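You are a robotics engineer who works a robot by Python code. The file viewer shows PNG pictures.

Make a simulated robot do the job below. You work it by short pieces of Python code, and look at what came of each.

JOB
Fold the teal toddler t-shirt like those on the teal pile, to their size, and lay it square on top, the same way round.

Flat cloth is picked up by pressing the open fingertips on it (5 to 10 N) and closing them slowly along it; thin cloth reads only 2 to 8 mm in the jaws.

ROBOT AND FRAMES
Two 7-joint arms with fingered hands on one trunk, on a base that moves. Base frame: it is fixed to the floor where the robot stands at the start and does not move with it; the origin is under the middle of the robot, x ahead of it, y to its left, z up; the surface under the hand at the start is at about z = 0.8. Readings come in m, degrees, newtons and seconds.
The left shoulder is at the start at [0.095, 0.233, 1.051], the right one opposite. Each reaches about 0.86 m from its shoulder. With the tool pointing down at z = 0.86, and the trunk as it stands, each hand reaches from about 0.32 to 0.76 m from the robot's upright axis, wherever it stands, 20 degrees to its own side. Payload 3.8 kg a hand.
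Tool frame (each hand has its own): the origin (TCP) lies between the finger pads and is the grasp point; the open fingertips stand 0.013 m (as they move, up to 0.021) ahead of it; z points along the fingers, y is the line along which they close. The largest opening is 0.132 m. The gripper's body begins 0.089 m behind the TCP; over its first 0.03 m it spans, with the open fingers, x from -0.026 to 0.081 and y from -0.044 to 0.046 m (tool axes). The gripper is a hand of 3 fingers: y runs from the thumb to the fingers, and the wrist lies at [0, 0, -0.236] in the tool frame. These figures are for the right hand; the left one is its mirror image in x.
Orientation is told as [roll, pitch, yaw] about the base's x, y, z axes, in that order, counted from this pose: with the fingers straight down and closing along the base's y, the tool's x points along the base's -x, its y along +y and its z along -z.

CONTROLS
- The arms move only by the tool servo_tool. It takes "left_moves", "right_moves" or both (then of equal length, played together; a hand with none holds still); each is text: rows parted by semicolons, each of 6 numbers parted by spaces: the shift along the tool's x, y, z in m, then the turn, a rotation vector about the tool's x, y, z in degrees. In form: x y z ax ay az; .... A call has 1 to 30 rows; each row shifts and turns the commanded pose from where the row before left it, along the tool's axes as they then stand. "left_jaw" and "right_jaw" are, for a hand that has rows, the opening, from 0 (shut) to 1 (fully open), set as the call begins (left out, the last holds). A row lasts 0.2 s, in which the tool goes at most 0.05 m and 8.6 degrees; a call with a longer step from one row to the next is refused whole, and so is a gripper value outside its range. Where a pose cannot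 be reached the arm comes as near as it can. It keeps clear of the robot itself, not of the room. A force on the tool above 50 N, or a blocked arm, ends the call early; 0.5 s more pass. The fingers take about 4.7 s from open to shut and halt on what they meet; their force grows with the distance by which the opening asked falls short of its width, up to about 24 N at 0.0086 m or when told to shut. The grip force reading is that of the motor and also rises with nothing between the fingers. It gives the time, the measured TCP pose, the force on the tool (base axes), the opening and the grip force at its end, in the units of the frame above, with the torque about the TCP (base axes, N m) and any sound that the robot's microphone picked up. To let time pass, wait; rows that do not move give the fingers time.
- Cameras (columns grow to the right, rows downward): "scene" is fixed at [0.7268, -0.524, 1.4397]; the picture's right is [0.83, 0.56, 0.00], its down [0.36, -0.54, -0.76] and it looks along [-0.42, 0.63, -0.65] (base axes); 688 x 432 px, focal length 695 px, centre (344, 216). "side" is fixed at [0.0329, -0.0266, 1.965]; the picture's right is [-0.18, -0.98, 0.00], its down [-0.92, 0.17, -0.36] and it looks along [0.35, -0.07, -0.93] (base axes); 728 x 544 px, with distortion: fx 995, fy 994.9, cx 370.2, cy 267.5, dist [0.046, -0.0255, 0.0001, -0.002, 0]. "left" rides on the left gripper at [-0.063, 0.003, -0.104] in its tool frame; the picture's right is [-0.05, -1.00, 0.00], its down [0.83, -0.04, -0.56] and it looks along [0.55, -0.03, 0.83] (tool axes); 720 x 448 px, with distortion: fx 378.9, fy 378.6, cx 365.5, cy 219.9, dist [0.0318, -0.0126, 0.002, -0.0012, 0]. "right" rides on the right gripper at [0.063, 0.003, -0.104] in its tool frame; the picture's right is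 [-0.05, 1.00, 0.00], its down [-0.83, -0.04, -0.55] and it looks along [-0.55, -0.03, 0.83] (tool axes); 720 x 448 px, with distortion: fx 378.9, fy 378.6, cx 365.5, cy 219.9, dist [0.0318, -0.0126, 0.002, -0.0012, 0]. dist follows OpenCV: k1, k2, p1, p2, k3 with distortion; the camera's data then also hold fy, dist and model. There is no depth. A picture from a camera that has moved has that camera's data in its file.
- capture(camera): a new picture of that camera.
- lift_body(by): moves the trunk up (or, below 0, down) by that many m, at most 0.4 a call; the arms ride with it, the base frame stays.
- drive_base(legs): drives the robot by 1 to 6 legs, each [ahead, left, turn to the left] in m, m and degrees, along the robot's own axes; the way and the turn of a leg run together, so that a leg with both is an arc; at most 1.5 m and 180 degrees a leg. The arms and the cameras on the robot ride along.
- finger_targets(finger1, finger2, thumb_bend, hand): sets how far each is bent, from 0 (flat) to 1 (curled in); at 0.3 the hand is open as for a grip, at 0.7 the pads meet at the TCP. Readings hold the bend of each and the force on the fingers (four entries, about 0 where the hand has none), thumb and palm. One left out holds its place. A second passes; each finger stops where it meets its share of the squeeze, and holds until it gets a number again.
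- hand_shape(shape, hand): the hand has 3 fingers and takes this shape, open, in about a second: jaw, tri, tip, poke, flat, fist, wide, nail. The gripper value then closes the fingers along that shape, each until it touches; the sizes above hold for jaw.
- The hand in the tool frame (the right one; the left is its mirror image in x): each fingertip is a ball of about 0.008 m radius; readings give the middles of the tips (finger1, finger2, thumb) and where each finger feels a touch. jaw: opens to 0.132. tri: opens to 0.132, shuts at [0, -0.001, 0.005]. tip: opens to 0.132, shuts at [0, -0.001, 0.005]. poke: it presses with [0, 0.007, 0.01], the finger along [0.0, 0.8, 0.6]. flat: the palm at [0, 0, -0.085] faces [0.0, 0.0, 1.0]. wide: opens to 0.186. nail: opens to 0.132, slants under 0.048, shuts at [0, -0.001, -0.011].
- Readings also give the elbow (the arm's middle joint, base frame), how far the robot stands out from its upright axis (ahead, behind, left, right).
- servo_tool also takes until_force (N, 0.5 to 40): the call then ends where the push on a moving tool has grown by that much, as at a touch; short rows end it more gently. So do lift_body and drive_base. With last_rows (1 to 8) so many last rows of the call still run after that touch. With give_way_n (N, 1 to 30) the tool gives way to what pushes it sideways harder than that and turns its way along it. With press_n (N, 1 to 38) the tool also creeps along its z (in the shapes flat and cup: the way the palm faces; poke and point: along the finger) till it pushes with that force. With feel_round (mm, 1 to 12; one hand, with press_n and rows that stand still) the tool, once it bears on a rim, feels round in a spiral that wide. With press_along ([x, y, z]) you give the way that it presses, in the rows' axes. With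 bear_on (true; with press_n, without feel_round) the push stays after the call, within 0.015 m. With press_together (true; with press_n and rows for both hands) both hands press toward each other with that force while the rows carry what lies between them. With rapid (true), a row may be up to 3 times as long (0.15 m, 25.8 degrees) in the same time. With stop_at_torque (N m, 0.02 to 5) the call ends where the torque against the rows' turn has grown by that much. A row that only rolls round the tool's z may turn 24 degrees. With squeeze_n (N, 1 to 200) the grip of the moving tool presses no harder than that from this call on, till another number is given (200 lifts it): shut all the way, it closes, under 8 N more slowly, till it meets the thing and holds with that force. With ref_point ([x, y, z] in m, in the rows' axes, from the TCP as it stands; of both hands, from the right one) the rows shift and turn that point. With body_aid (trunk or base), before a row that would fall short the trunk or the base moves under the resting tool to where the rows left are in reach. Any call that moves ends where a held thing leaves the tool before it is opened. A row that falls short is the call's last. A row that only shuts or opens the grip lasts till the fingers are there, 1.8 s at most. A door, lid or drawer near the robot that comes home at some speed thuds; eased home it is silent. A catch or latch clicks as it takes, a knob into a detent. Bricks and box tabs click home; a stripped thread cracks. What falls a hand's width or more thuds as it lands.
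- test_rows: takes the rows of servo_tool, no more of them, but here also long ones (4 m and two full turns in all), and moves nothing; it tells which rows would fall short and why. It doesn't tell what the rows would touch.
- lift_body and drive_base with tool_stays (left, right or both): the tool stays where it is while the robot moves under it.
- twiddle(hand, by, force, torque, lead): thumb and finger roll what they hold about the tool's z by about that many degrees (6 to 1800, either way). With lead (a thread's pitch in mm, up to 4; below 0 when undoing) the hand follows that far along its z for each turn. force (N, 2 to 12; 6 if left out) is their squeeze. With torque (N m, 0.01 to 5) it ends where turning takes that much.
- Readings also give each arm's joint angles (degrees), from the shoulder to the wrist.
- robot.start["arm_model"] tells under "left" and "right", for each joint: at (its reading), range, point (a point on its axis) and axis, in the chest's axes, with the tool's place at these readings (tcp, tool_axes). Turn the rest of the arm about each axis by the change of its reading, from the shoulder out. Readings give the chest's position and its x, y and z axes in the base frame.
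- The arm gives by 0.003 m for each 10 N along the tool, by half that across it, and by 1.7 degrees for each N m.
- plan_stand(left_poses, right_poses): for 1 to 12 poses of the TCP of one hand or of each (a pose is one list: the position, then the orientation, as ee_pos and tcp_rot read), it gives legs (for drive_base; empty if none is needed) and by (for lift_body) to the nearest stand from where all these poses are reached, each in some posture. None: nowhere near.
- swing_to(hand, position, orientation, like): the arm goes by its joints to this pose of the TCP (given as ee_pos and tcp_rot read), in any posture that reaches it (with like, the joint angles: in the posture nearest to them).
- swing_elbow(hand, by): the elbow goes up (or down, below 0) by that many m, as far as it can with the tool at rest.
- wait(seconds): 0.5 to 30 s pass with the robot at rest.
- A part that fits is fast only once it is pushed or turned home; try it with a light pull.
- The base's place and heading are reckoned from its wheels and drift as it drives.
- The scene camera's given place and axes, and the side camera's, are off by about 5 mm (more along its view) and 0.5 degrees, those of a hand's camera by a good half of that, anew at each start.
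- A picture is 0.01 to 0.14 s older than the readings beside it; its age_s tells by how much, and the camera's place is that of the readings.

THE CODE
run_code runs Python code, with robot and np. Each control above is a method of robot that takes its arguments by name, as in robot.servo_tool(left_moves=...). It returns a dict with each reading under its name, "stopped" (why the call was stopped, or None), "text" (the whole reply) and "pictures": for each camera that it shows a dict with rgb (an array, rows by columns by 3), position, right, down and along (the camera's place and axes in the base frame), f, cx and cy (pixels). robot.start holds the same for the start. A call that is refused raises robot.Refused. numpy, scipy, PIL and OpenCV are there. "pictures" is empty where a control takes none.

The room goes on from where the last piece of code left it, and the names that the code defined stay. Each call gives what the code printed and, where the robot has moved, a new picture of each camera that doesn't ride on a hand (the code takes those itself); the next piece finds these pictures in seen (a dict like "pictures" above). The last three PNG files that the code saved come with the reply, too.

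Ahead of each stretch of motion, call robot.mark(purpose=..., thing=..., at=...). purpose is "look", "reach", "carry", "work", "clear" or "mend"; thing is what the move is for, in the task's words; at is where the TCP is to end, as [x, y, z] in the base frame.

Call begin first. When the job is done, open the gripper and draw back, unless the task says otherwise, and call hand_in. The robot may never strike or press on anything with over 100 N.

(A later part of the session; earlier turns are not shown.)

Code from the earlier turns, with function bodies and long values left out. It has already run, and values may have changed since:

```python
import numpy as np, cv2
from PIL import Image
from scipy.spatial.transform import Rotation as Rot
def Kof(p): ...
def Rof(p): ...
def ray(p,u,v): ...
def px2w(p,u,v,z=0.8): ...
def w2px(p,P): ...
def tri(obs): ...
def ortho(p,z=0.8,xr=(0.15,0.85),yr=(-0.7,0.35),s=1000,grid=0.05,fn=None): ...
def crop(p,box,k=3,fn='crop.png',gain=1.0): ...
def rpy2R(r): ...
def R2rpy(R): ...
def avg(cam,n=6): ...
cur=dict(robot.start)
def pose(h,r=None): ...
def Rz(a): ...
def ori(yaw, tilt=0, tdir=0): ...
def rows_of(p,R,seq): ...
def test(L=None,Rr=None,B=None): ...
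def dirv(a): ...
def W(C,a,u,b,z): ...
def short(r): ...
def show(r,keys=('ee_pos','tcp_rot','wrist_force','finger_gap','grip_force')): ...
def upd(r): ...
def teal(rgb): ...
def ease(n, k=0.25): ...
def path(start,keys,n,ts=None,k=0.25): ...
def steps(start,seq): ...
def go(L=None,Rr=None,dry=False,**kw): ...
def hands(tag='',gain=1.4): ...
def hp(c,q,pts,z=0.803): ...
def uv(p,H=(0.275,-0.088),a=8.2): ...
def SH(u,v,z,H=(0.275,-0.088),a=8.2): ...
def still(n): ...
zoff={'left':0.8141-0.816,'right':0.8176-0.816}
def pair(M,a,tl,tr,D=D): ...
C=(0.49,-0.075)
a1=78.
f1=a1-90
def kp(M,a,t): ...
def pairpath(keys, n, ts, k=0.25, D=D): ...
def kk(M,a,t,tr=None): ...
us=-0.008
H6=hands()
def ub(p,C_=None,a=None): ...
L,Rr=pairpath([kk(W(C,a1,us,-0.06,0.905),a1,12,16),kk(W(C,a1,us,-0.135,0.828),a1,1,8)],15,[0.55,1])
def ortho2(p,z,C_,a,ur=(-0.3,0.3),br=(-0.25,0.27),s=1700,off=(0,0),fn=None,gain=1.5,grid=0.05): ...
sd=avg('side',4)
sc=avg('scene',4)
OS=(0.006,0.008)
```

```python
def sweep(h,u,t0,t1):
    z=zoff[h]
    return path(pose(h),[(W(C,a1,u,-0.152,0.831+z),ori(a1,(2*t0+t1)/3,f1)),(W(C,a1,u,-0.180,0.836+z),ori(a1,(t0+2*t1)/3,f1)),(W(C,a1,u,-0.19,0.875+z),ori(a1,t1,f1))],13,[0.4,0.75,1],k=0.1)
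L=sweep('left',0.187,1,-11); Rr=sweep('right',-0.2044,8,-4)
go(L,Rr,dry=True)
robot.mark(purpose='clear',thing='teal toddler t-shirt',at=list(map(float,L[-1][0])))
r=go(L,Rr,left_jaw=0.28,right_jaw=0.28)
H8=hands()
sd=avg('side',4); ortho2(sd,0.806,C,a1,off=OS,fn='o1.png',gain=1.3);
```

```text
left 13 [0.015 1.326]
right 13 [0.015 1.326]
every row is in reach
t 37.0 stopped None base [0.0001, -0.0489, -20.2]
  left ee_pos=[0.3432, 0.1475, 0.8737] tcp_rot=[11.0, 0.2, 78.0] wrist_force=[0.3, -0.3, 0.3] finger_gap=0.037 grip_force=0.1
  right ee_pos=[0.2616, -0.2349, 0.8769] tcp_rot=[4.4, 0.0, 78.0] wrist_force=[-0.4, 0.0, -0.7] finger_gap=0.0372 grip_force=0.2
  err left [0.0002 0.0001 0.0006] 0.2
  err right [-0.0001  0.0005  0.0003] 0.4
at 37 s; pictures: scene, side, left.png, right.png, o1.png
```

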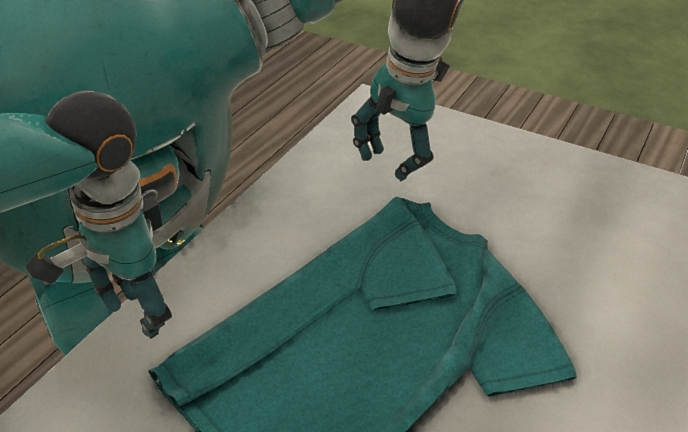

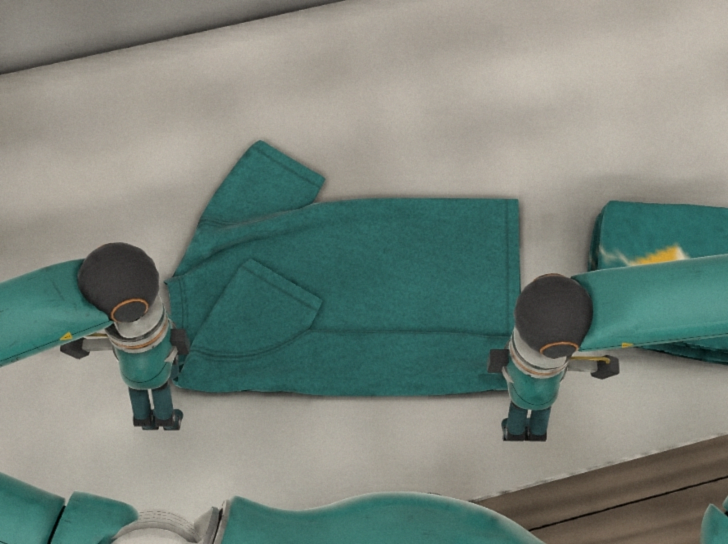

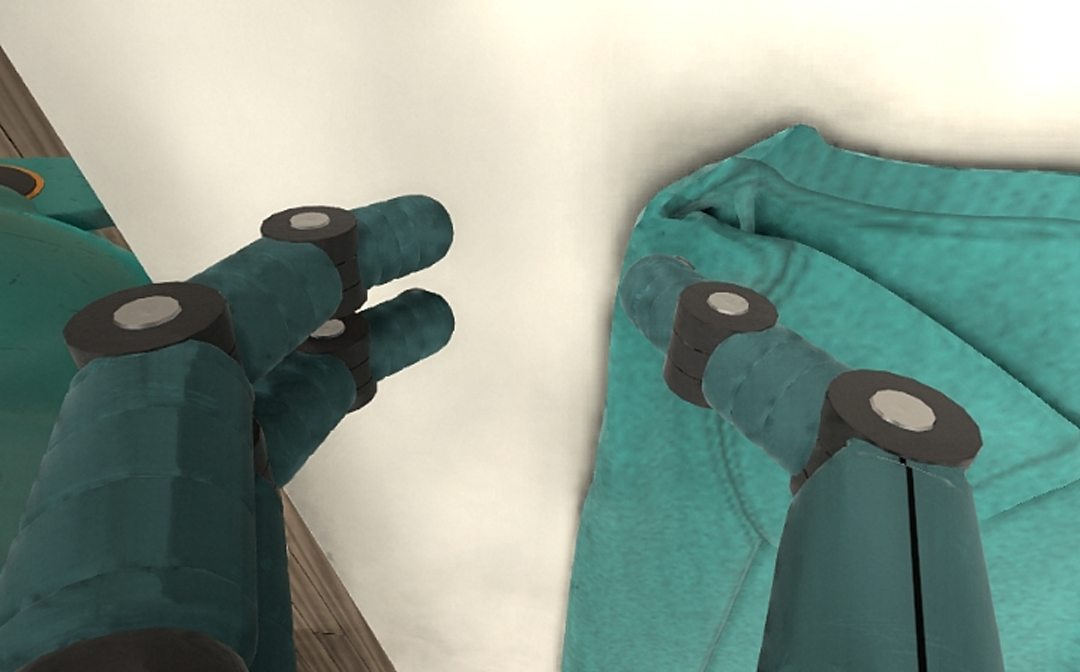

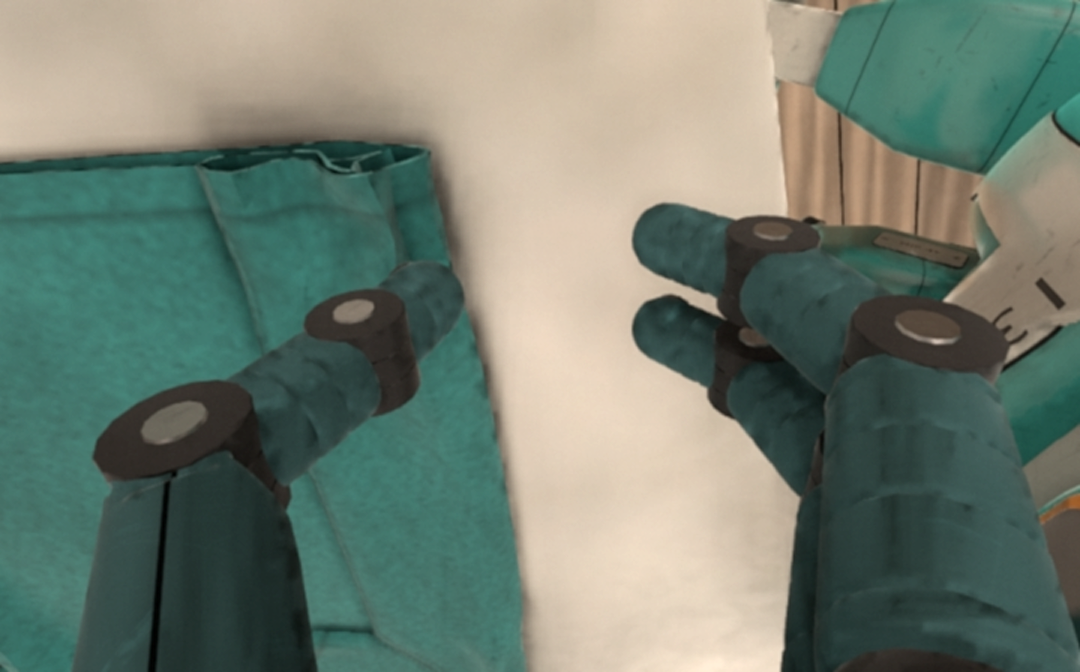

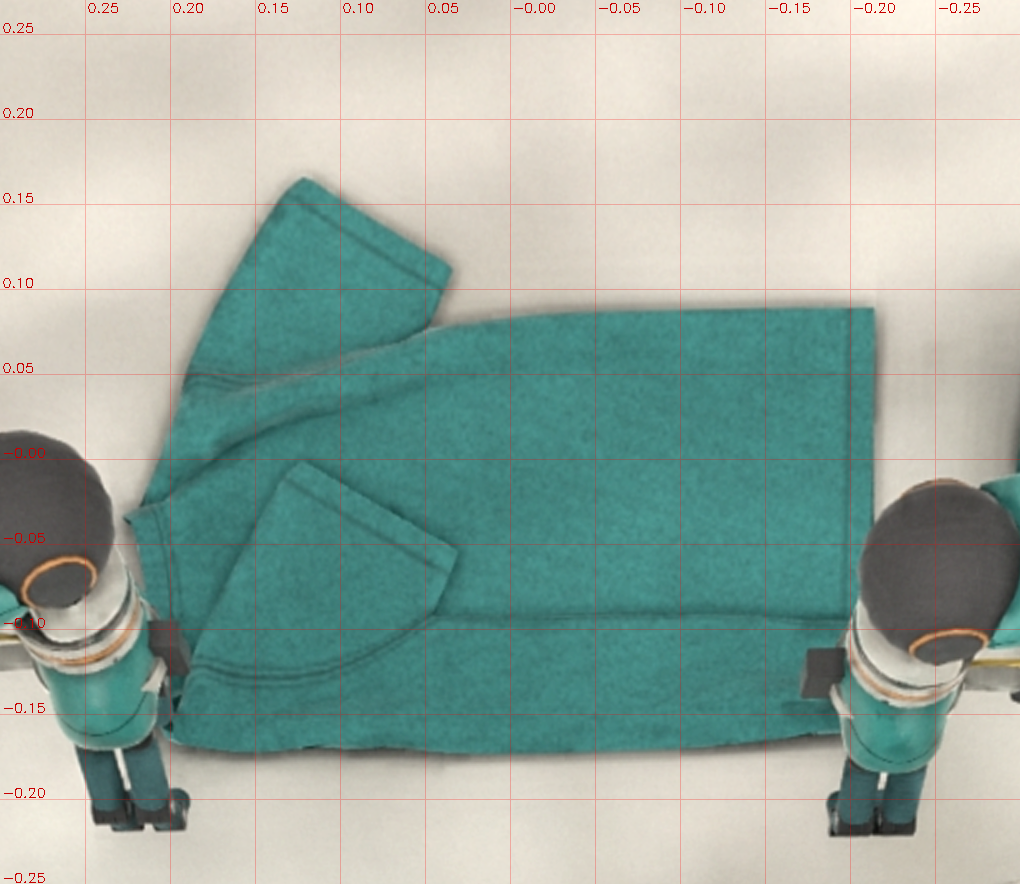

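```python
nC=np.array([-0.53,0.85])
cuff=np.array([0.087,0.143]); gl=cuff-nC*(0.020+0.003)
gr=np.array([-0.213+0.019,0.089-0.023])
L=path(pose('left'),[(W(C,a1,0.15,-0.03,0.90),ori(64,-4,f1)),(W(C,a1,*gl,0.862),ori(46))],12,[0.5,1])
Rr=path(pose('right'),[(W(C,a1,-0.2,-0.06,0.895),ori(78,-2,f1)),(W(C,a1,*gr,0.865),ori(78))],12,[0.5,1])
go(L,Rr,dry=True)
robot.mark(purpose='reach',thing='teal toddler t-shirt',at=list(map(float,W(C,a1,*gl,0.814))))
r=go(L,Rr,left_jaw=0.19,right_jaw=0.19)
H9=hands()
```

```text
left 12 [0.034 3.724]
right 12 [0.027 0.485]
left hand would fall short: row 12 (row 12: joint 2 at its end ; short by 0.01 m and 1.0 degrees; another posture of the arm reaches the las
t 40.0 stopped None base [0.0001, -0.0489, -20.2]
  left ee_pos=[0.6235, 0.0017, 0.8641] tcp_rot=[0.3, -0.2, 47.2] wrist_force=[0.0, 0.0, 0.0] finger_gap=0.0248 grip_force=0.0
  right ee_pos=[0.514, -0.2798, 0.8657] tcp_rot=[0.2, 0.2, 78.0] wrist_force=[0.0, -0.2, -0.5] finger_gap=0.0252 grip_force=0.0
  err left [-0.0079  0.0053  0.0021] 1.3
  err right [-0.0002 -0.0013  0.0007] 0.3
at 40 s; pictures: scene, side, left.png, right.png
```

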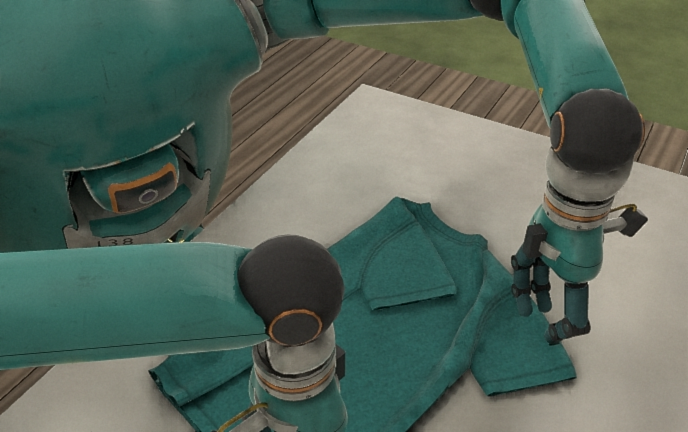

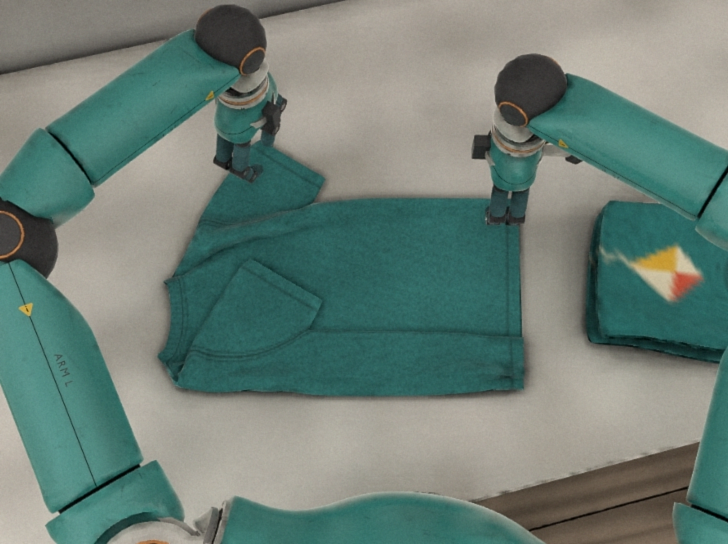

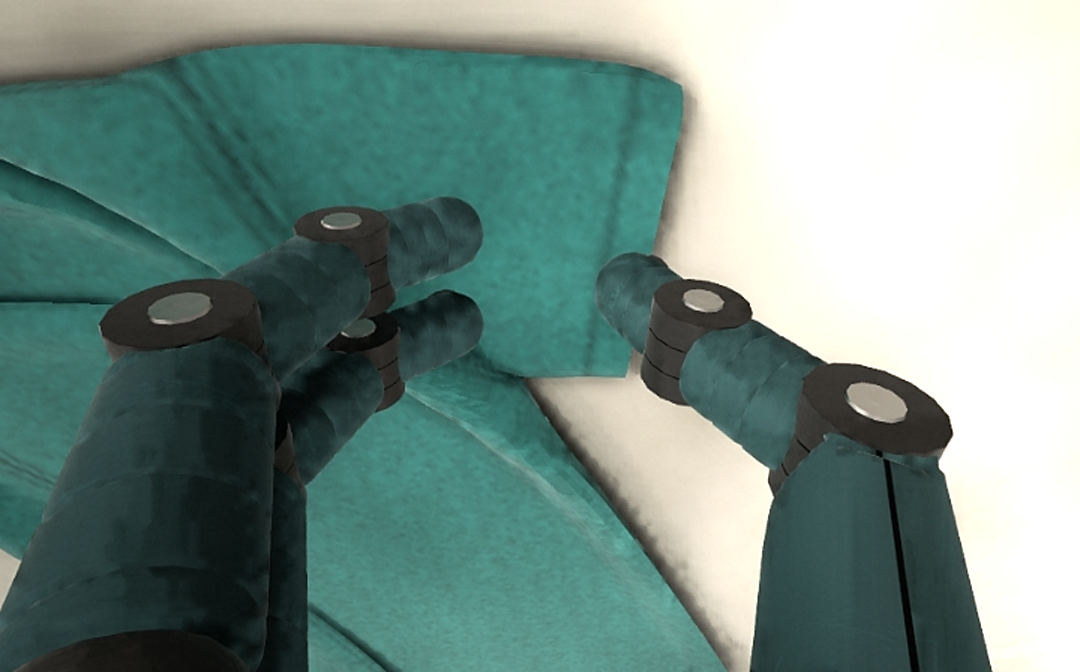

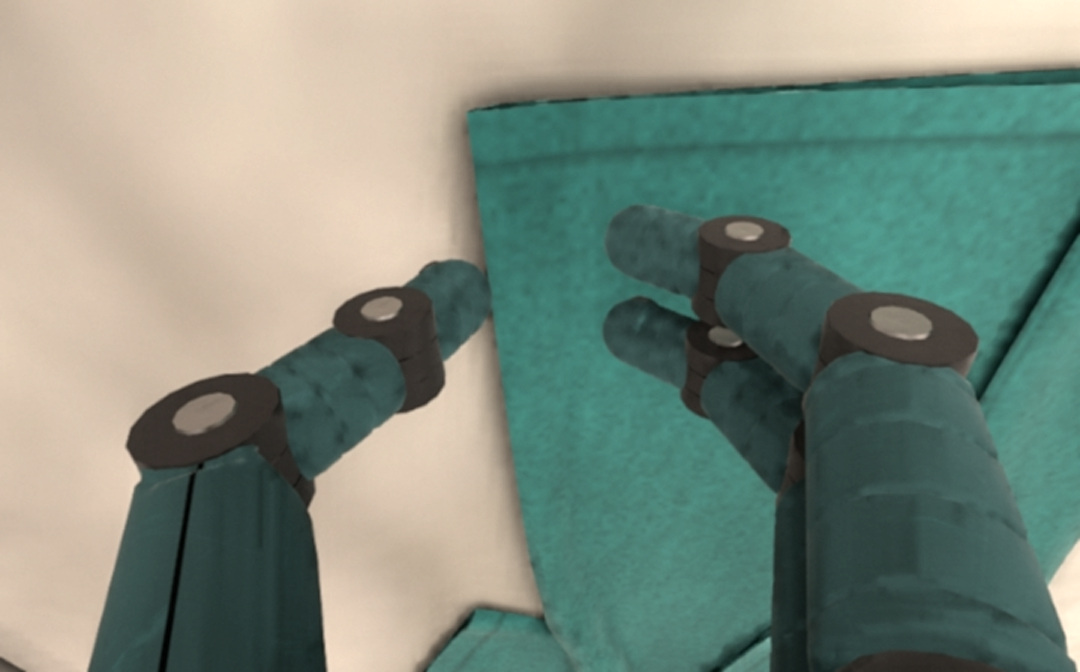

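```python
print(cur['left_joint angles'],cur['left_elbow'],cur['right_joint angles'],cur['right_elbow'],cur['chest position'])
print(robot.test_rows(left_moves=still(1),right_moves=still(1))['text'])
p,R=pose('left'); print([np.round(p+R@np.array(t),4) for t in cur['left_fingertips']])
def hpc(c,q,pts,z=0.804):
    o={'left':(13,11),'right':(0,0)}[c]
    return hp(c,q,[(u+o[0],v+o[1]) for u,v in pts],z)
print('L',[ub(p) for p in hpc('left',H9,[(683,88),(666,190),(627,376)],0.807)],ub(pose('left')[0]))
print('R',[ub(p) for p in hpc('right',H9,[(468,112),(480,200),(760,93)],0.805)],ub(pose('right')[0]))
for t in (0,8):
    go(path(pose('left'),[(W(C,a1,*gl,0.825),ori(46,t,-44))],4),dry=True)
```

```text
[-56.3, 146.8, 90.1, 79.0, -75.7, 85.8, 14.8] [0.4399, 0.2349, 1.1169] [128.0, 43.5, -86.3, 80.8, -76.2, 85.8, 55.6] [0.28, -0.4639, 1.1178] [0.0447, -0.0677, 1.0409]
every row is in reach
left fingertips at the last pose, as now bent (base frame): [[0.617, 0.024, 0.859], [0.601, 0.007, 0.859], [0.64, -0.013, 0.86]]
right fingertips at the last pose, as now bent (base frame): [[0.493, -0.287, 0.861], [0.498, -0.263, 0.861], [0.536, -0.284, 0.862]]
[array([0.617 , 0.0234, 0.8593]), array([0.6005, 0.0069, 0.8591]), array([ 0.6394, -0.0132,  0.8602])]
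L [array([0.1117, 0.1638]), array([0.0869, 0.1497]), array([0.0269, 0.1121])] [0.1028 0.1146]
R [array([-0.2217,  0.0875]), array([-0.1963,  0.0872]), array([-0.2222,  0.0074])] [-0.1953  0.0661]
left 4 [0.012 0.38 ]
left hand would fall short: row 1, 2, 4 (row 1: joint 2 at its end ; short by 0.005 m and 0.0 degrees; another posture of the arm reaches th
left 4 [0.012 2.543]
every row is in reach
at 40 s; pictures: scene, side
```

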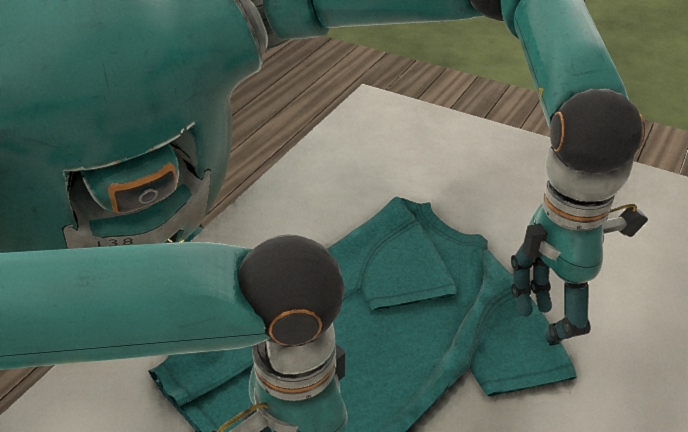

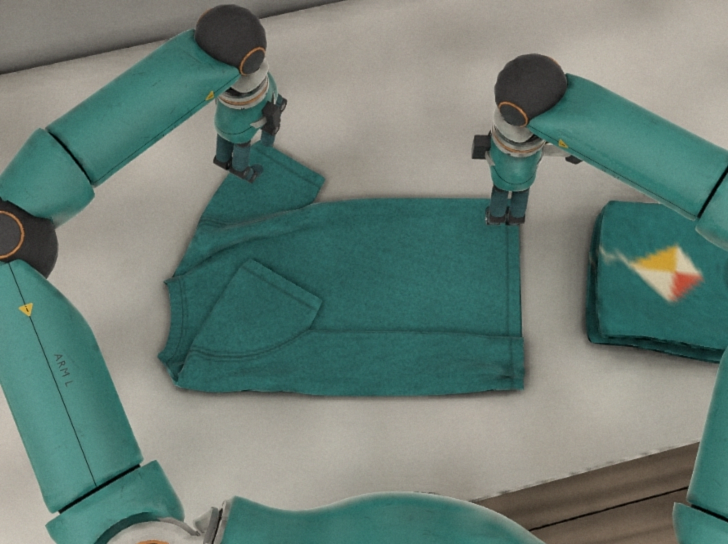

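```python
cA=np.array([0.1117,0.1638]); cB=np.array([0.0269,0.1121])
for fr in (0.2,0.28,0.35):
  for t,td in ((0,0),(2,-44),(4,-44),(4,-134),(4,46),(4,-90)):
    g=cA+(cB-cA)*fr-nC*0.023
    seq=[(W(C,a1,*g,0.83),ori(46,t,td)),(W(C,a1,*g,0.812),ori(46,t,td))]
    print(fr,t,td,short(test(seq)))
```

```text
0.2 0 0 left hand would fall short: row 1 (row 1: joint 2 at its end ; short by 0.037 m and 1.0 degrees; another posture of the arm reaches the last
0.2 2 -44 left hand would fall short: row 1 (row 1: joint 2 at its end ; short by 0.03 m and 2.0 degrees; another posture of the arm reaches the last 
0.2 4 -44 every row is in reach
0.2 4 -134 left hand would fall short: row 1 (row 1: joint 2 at its end ; short by 0.03 m and 3.0 degrees; another posture of the arm reaches the last 
0.2 4 46 left hand would fall short: row 1 (row 1: joint 2 at its end ; short by 0.037 m and 4.0 degrees; another posture of the arm reaches the last
0.2 4 -90 left hand would fall short: row 1 (row 1: joint 2 at its end ; short by 0.008 m and 1.0 degrees; another posture of the arm reaches the last
0.28 0 0 left hand would fall short: row 1 (row 1: joint 2 at its end ; short by 0.036 m and 1.0 degrees; another posture of the arm reaches the last
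0.28 2 -44 left hand would fall short: row 1 (row 1: joint 2 at its end ; short by 0.031 m and 2.0 degrees; another posture of the arm reaches the last
0.28 4 -44 every row is in reach
0.28 4 -134 left hand would fall short: row 1 (row 1: joint 2 at its end ; short by 0.035 m and 4.0 degrees; another posture of the arm reaches the last
0.28 4 46 left hand would fall short: row 1 (row 1: joint 2 at its end ; short by 0.036 m and 4.0 degrees; another posture of the arm reaches the last
0.28 4 -90 left hand would fall short: row 1 (row 1: joint 2 at its end ; short by 0.013 m and 2.0 degrees; another posture of the arm reaches the last
0.35 0 0 left hand would fall short: row 1 (row 1: joint 2 at its end ; short by 0.036 m and 1.0 degrees; another posture of the arm reaches the last
0.35 2 -44 left hand would fall short: row 1 (row 1: joint 2 at its end ; short by 0.033 m and 2.0 degrees; another posture of the arm reaches the last
0.35 4 -44 every row is in reach
0.35 4 -134 left hand would fall short: row 1 (row 1: joint 2 at its end ; short by 0.035 m and 4.0 degrees; another posture of the arm reaches the last
0.35 4 46 left hand would fall short: row 1 (row 1: joint 2 at its end ; short by 0.036 m and 4.0 degrees; another posture of the arm reaches the last
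0.35 4 -90 left hand would fall short: row 1 (row 1: joint 2 at its end ; short by 0.022 m and 3.0 degrees; another posture of the arm reaches the last
at 40 s; pictures: scene, side
```

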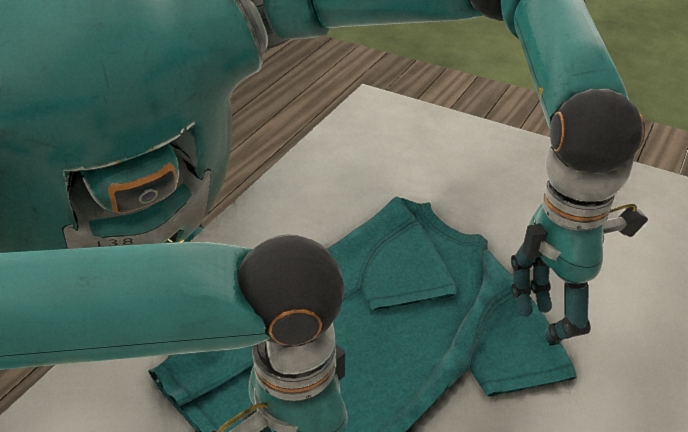

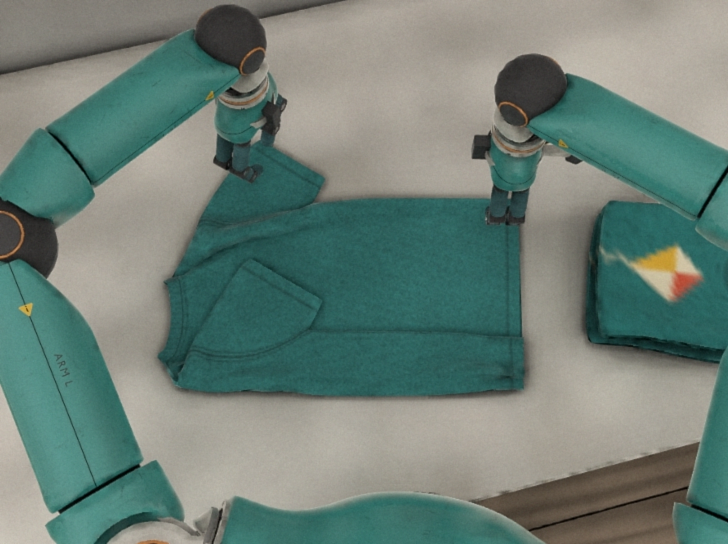

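```python
from scipy.optimize import least_squares
AM=robot.start['arm_model']
def fk(h,q,r=None,B=None):
    r=r or cur; m=AM[h]; T=np.eye(4); pts=[]
    for i in range(7):
        pt=np.array(m['point'][i]); ax=np.array(m['axis'][i]); ax/=np.linalg.norm(ax)
        pts.append(T[:3,:3]@pt+T[:3,3])
        Rm=Rot.from_rotvec(ax*np.radians(q[i]-m['at'][i])).as_matrix()
        A_=np.eye(4); A_[:3,:3]=Rm; A_[:3,3]=pt-Rm@pt; T=T@A_
    p=T[:3,:3]@np.array(m['tcp'])+T[:3,3]; R=T[:3,:3]@np.array(m['tool_axes']).T
    Cx=np.array(r['chest axes']).T; c=np.array(r['chest position'])
    if B is not None:
        b0=r['robot x, y, heading']; M=Rz(B[2]-b0[2]); c=M@(c-[b0[0],b0[1],0])+[B[0],B[1],0]; Cx=M@Cx
    return Cx@p+c, Cx@R, [Cx@x+c for x in pts]
for h in ('left','right'): print(fk(h,cur[h+'_joint angles'])[0],cur[h+'_ee_pos'],fk(h,cur[h+'_joint angles'])[2][3])
def ik(h,p,R,q0,ez=None,B=None):
    def f(q):
        a,b,pts=fk(h,q,B=B); e=list((a-p)*100)+list(Rot.from_matrix(R@b.T).as_rotvec()*20)
        if ez is not None: e.append((pts[3][2]-ez)*10)
        return np.array(e+list((q-q0)*1e-4))
    s=least_squares(f,np.array(q0,float)); return s.x,np.linalg.norm(s.fun[:6])
g=cA+(cB-cA)*0.33-nC*0.023
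for ez in (0.9,0.95,1.0,1.05,1.1,1.15,1.2):
    q,e=ik('left',W(C,a1,*g,0.812),ori(46),cur['left_joint angles'],ez); print(ez,np.round(q,1),round(e,3),np.round(fk('left',q)[2][3],3))
```

```text
[0.62392141 0.00147679 0.86398028] [0.6235, 0.0017, 0.8641] [0.44061245 0.23537246 1.11668994]
[ 0.51411635 -0.27952811  0.86570242] [0.514, -0.2798, 0.8657] [ 0.28021969 -0.46340243  1.11825166]
0.9 [-101.3  182.8  179.    77.4 -149.1  124.7   -7. ] 0.0 [0.418 0.136 0.9  ]
0.95 [ -97.1  167.   155.4   77.1 -121.3  112.2    7.1] 0.0 [0.438 0.195 0.95 ]
1.0 [ -88.4  157.5  134.9   76.6 -104.8  100.8   12.1] 0.0 [0.447 0.22  1.   ]
1.05 [-75.6 151.8 112.   76.1 -90.6  89.7  13.6] 0.0 [0.45  0.228 1.05 ]
1.1 [-59.4 150.2  85.8  75.9 -75.9  78.6  12.2] 0.0 [0.447 0.22  1.1  ]
1.15 [-42.3 153.9  57.4  76.3 -58.2  67.1   7.1] 0.0 [0.439 0.195 1.15 ]
1.2 [-27.2 166.7  25.   77.1 -28.   54.5  -8.1] 0.0 [0.418 0.132 1.2  ]
at 40 s; pictures: none, as the robot has not moved
```

```python
def best(h,p,R,q0,B):
    rg=np.array(AM[h]['range']); out=[]
    for ez in np.arange(0.95,1.3,0.025):
        q,e=ik(h,p,R,q0,ez,B); m=np.minimum(q-rg[:,0],rg[:,1]-q)
        if e<0.05: out.append((round(m.min(),1),int(m.argmin())+1,round(ez,3)))
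    return max(out) if out else None
b0=cur['robot x, y, heading']
def Brel(a,l,t): 
    d=Rz(b0[2])@np.array([a,l,0]); return (b0[0]+d[0],b0[1]+d[1],b0[2]+t)
for leg in [(0,-0.05,0),(0.015,-0.05,0),(0,-0.08,0),(0,0,-6),(-0.01,-0.04,-4)]:
    B=Brel(*leg); q0=cur['left_joint angles']
    print(leg,best('left',W(C,a1,*g,0.812),ori(46),q0,B),best('left',W(C,a1,0.09,0.135,0.88),ori(55,5,f1),q0,B),best('left',W(C,a1,0.09,-0.115,0.83),ori(100),q0,B))
```

```text
(0, -0.05, 0) (np.float64(1.3), 2, np.float64(1.1)) (np.float64(3.9), 2, np.float64(1.125)) (np.float64(7.5), 4, np.float64(1.15))
(0.015, -0.05, 0) (np.float64(3.9), 2, np.float64(1.1)) (np.float64(6.4), 2, np.float64(1.125)) (np.float64(4.3), 4, np.float64(1.15))
(0, -0.08, 0) (np.float64(3.6), 2, np.float64(1.1)) (np.float64(6.3), 2, np.float64(1.125)) (np.float64(7.2), 4, np.float64(1.15))
(0, 0, -6) (np.float64(6.4), 2, np.float64(1.125)) (np.float64(9.4), 2, np.float64(1.125)) (np.float64(2.7), 4, np.float64(1.125))
(-0.01, -0.04, -4) (np.float64(4.8), 2, np.float64(1.125)) (np.float64(8.4), 2, np.float64(1.125)) (np.float64(5.5), 4, np.float64(1.15))
at 40 s; pictures: none, as the robot has not moved
```

```python
robot.mark(purpose='reach',thing='teal toddler t-shirt',at=list(map(float,W(C,a1,*g,0.814))))
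r=upd(robot.drive_base(legs=[[-0.005,-0.03,-4.5]],tool_stays='both')); show(r); print(r['left_joint angles'],r['right_joint angles'])
H10={c:avg(c,3) for c in ('left','right')}
def shift(a,b,box):
    x0,y0,x1,y1=box; t=a['rgb'][y0:y1,x0:x1]; m=cv2.matchTemplate(b['rgb'],t,cv2.TM_CCOEFF_NORMED); _,v,_,loc=cv2.minMaxLoc(m); return np.array(loc)-[x0,y0],v
sl=shift(H9['left'],H10['left'],(420,30,480,100)); sr=shift(H9['right'],H10['right'],(290,55,350,120)); print(sl,sr)
dl=sl[0]*1.5; dr=sr[0]*1.5
print('L',[ub(p) for p in hpc('left',H10,[(683+dl[0],88+dl[1]),(627+dl[0],376+dl[1])],0.807)],ub(pose('left')[0]))
print('R',[ub(p) for p in hpc('right',H10,[(468+dr[0],112+dr[1])],0.805)],ub(pose('right')[0]))
```

```text
t 41.5 stopped None base [-0.0191, -0.0793, -24.9]
  left ee_pos=[0.6231, 0.0014, 0.8642] tcp_rot=[0.2, 0.0, 47.1] wrist_force=[-0.2, 0.0, 0.2] finger_gap=0.0248 grip_force=0.1
  right ee_pos=[0.5144, -0.279, 0.8653] tcp_rot=[0.1, 0.0, 77.9] wrist_force=[-0.1, 0.0, -0.5] finger_gap=0.0252 grip_force=0.0
[-56.0, 137.0, 86.8, 82.2, -74.6, 84.5, 12.0] [129.4, 30.5, -85.3, 67.7, -76.3, 87.1, 51.5]
(array([ 2, -1]), 0.9972606301307678) (array([-1, -4]), 0.9945528507232666)
L [array([0.1111, 0.1643]), array([0.0263, 0.1128])] [0.1024 0.1143]
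R [array([-0.2226,  0.0875])] [-0.1945  0.0663]
at 41 s; pictures: scene, side
```

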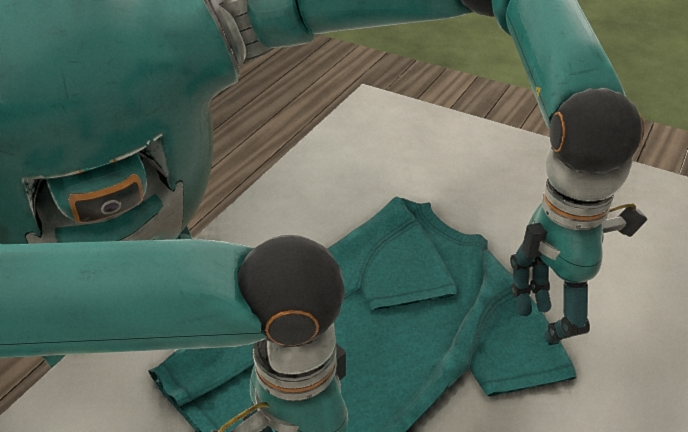

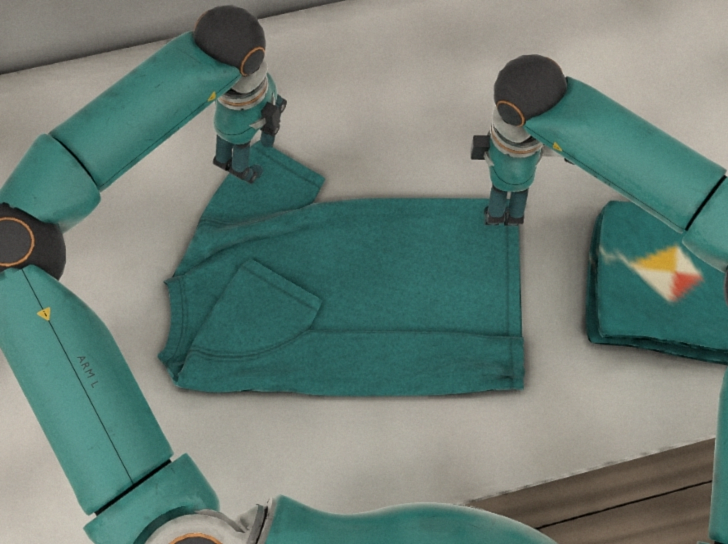

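```python
cA=np.array([0.1111,0.1643]); cB=np.array([0.0263,0.1128])
gl=cA+(cB-cA)*0.33-nC*0.0245; gr=np.array([-0.2036,0.063])
L=path(pose('left'),[(W(C,a1,*gl,0.823),ori(46))],4); Rr=path(pose('right'),[(W(C,a1,*gr,0.826),ori(78))],4)
go(L,Rr,dry=True)
r=go(L,Rr)
r=upd(robot.servo_tool(left_moves=still(7),right_moves=still(7),press_n=7)); show(r)
H11=hands()
```

```text
left 4 [0.013 0.339]
right 4 [0.012 0.043]
every row is in reach
t 42.7 stopped None base [-0.0192, -0.0795, -24.9]
  left ee_pos=[0.6335, -0.008, 0.8228] tcp_rot=[0.3, 0.0, 46.0] wrist_force=[0.2, 0.0, 0.2] finger_gap=0.0248 grip_force=0.1
  right ee_pos=[0.5088, -0.2873, 0.8266] tcp_rot=[0.1, 0.0, 77.8] wrist_force=[-0.1, -0.1, -0.5] finger_gap=0.0252 grip_force=0.2
  err left [-0.0002 -0.0007 -0.0002] 0.3
  err right [-0.0005 -0.0001  0.0006] 0.2
t 44.6 stopped None base [-0.0192, -0.0794, -24.9]
  left ee_pos=[0.633, -0.0078, 0.8119] tcp_rot=[0.0, -0.1, 46.1] wrist_force=[-0.1, 1.4, 8.8] finger_gap=0.0254 grip_force=0.0
  right ee_pos=[0.5086, -0.2876, 0.8197] tcp_rot=[0.1, 0.0, 77.8] wrist_force=[-0.4, -0.7, 7.6] finger_gap=0.0246 grip_force=0.1
at 45 s; pictures: scene, side, left.png, right.png
```

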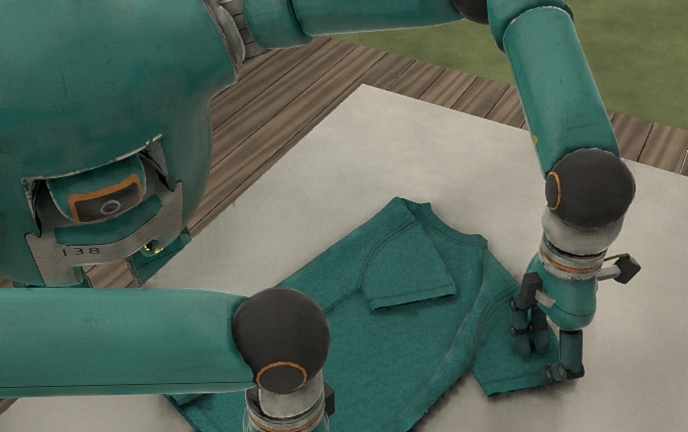

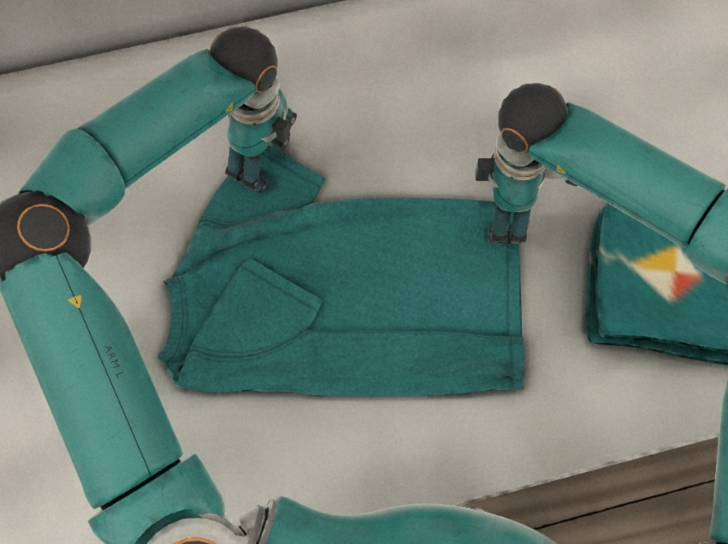

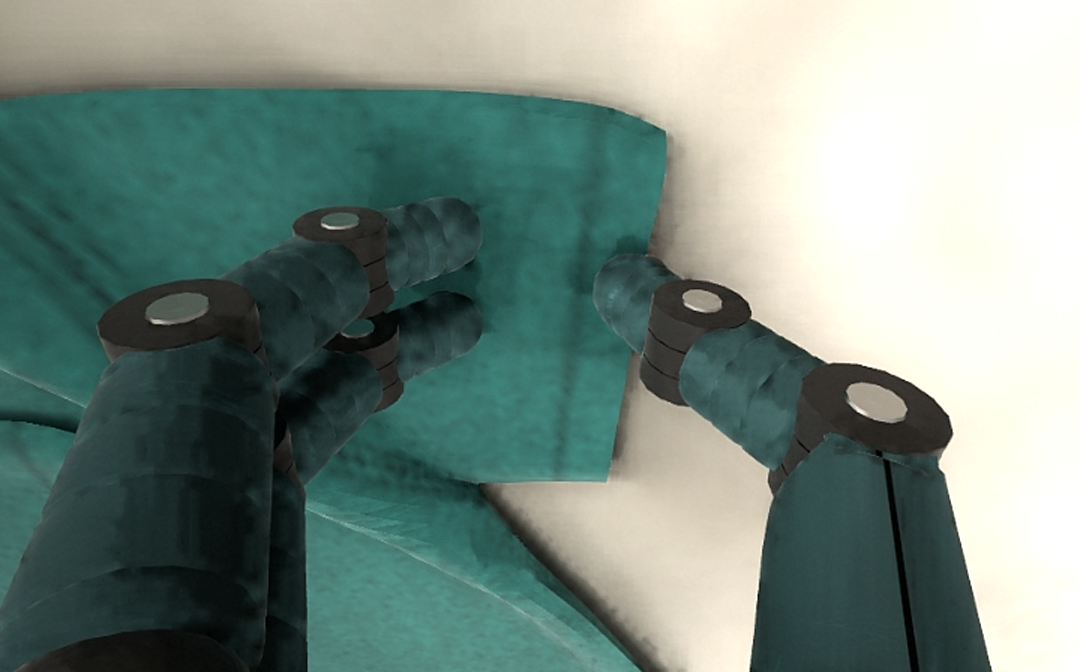

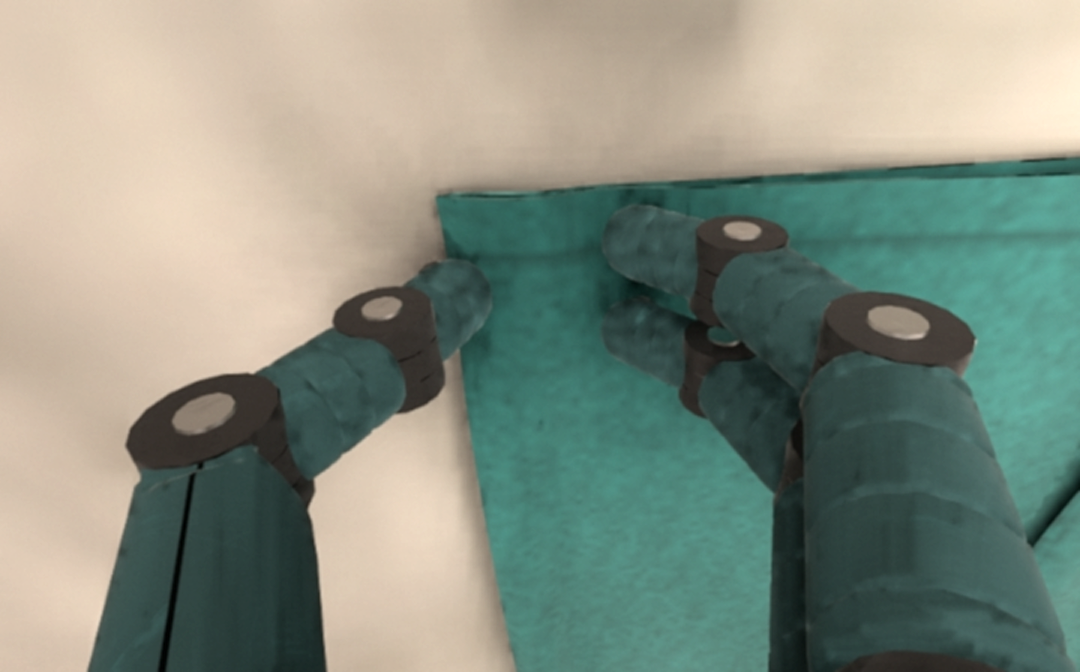

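```python
robot.mark(purpose='work',thing='teal toddler t-shirt',at=list(map(float,pose('left')[0])))
r=upd(robot.servo_tool(left_moves=still(8),right_moves='; '.join(['0 0.002 0 0 0 0']*5)+'; '+still(3),press_n=7,left_jaw=0,right_jaw=0)); show(r)
print(r['left_fingertips'],r['right_fingertips'])
H12=hands()
```

```text
t 46.7 stopped None base [-0.0192, -0.0795, -24.9]
  left ee_pos=[0.6338, -0.0082, 0.8125] tcp_rot=[0.0, 0.0, 46.1] wrist_force=[-0.4, -0.1, 6.7] finger_gap=0.0 grip_force=24.5
  right ee_pos=[0.4993, -0.2854, 0.8194] tcp_rot=[0.0, -0.1, 77.8] wrist_force=[-0.6, -0.2, 4.5] finger_gap=0.0 grip_force=24.1
[[-0.012, 0.0051, 0.0049], [0.0126, 0.0048, 0.0065], [-0.0007, -0.0074, 0.0035]] [[0.0116, 0.0067, 0.0052], [-0.0123, 0.0059, 0.0055], [0.0003, -0.0066, 0.0037]]
at 47 s; pictures: scene, side, left.png, right.png
```

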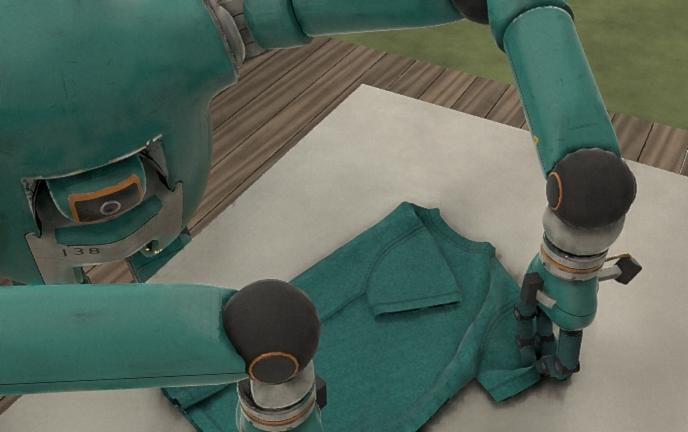

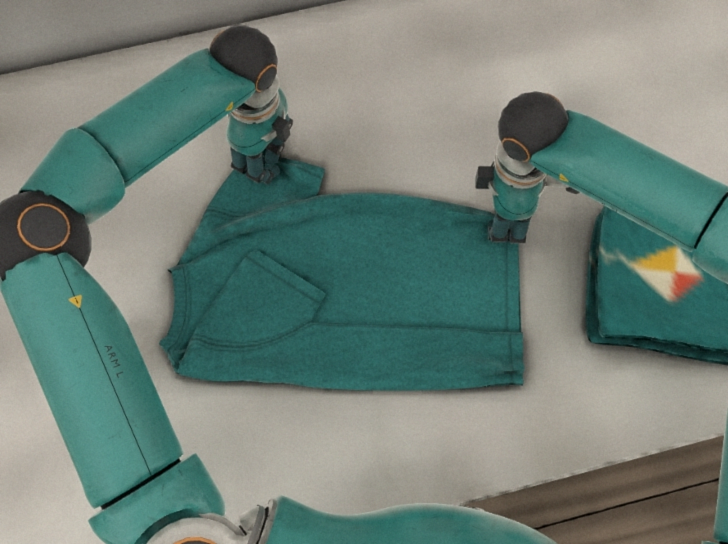

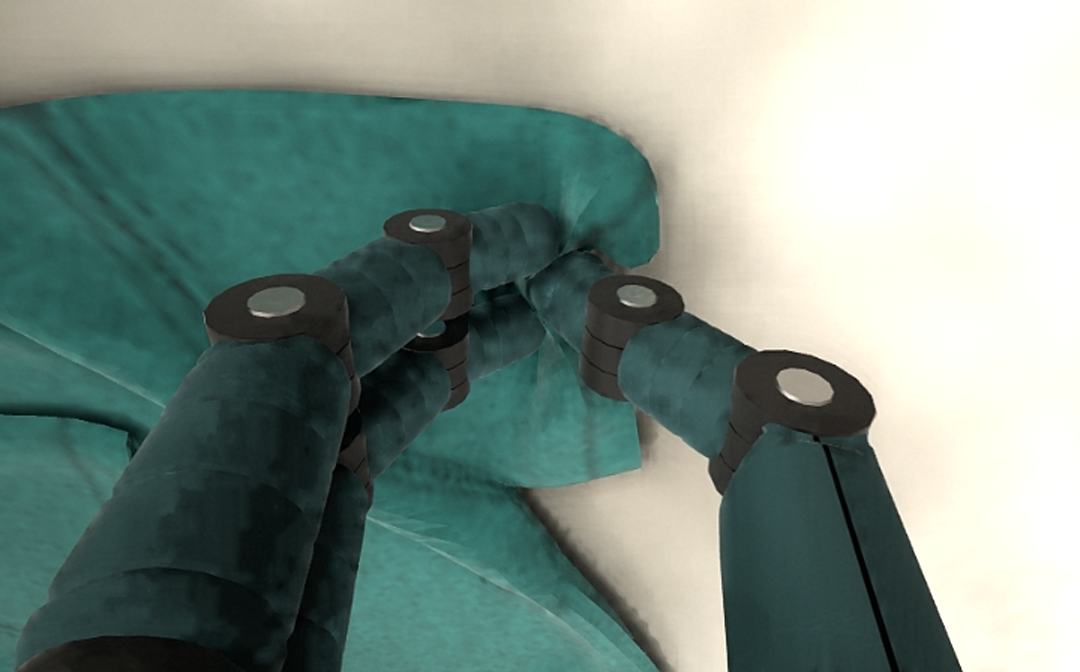

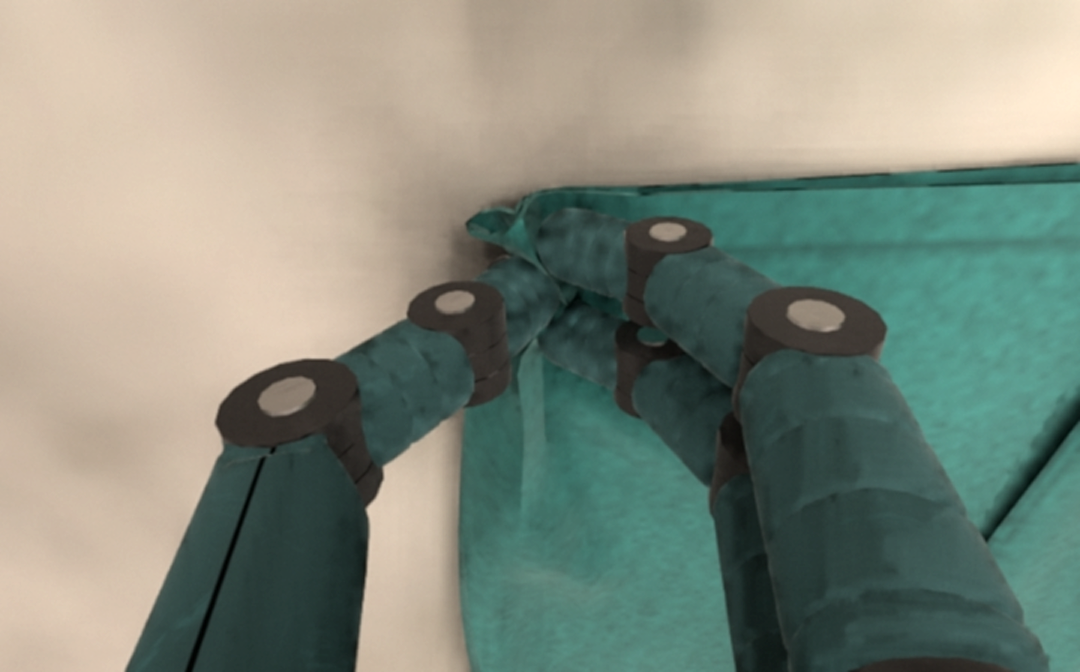

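```python
zL,zR=0.8125,0.8194
uL,uR=0.095,-0.2035
L=path(pose('left'),[(W(C,a1,uL,0.108,zL+0.078),ori(56)),(W(C,a1,uL,0.025,zL+0.140),ori(78))],12,[0.45,1])
Rr=path(pose('right'),[(W(C,a1,uR,0.047,zR+0.026),ori(78)),(W(C,a1,uR,0.02,zR+0.046),ori(78,8,f1))],12,[0.45,1])
go(L,Rr,dry=True)
robot.mark(purpose='work',thing='teal toddler t-shirt',at=list(map(float,L[-1][0])))
r=go(L,Rr)
H13=hands()
sd=avg('side',4); ortho2(sd,0.806,C,a1,off=OS,fn='o1.png',gain=1.3);
```

```text
left 12 [0.02 4.04]
right 12 [0.006 1.469]
every row is in reach
t 49.8 stopped None base [-0.0192, -0.0795, -24.9]
  left ee_pos=[0.5343, 0.0131, 0.949] tcp_rot=[0.0, -0.1, 77.7] wrist_force=[0.1, -0.3, -0.1] finger_gap=0.0 grip_force=23.5
  right ee_pos=[0.467, -0.2782, 0.8626] tcp_rot=[-7.9, 0.0, 78.2] wrist_force=[-0.1, 0.4, -0.4] finger_gap=0.0 grip_force=24.0
  err left [ 0.0001  0.0004 -0.0035] 0.3
  err right [-0.0003  0.     -0.0028] 0.2
at 50 s; pictures: scene, side, left.png, right.png, o1.png
```

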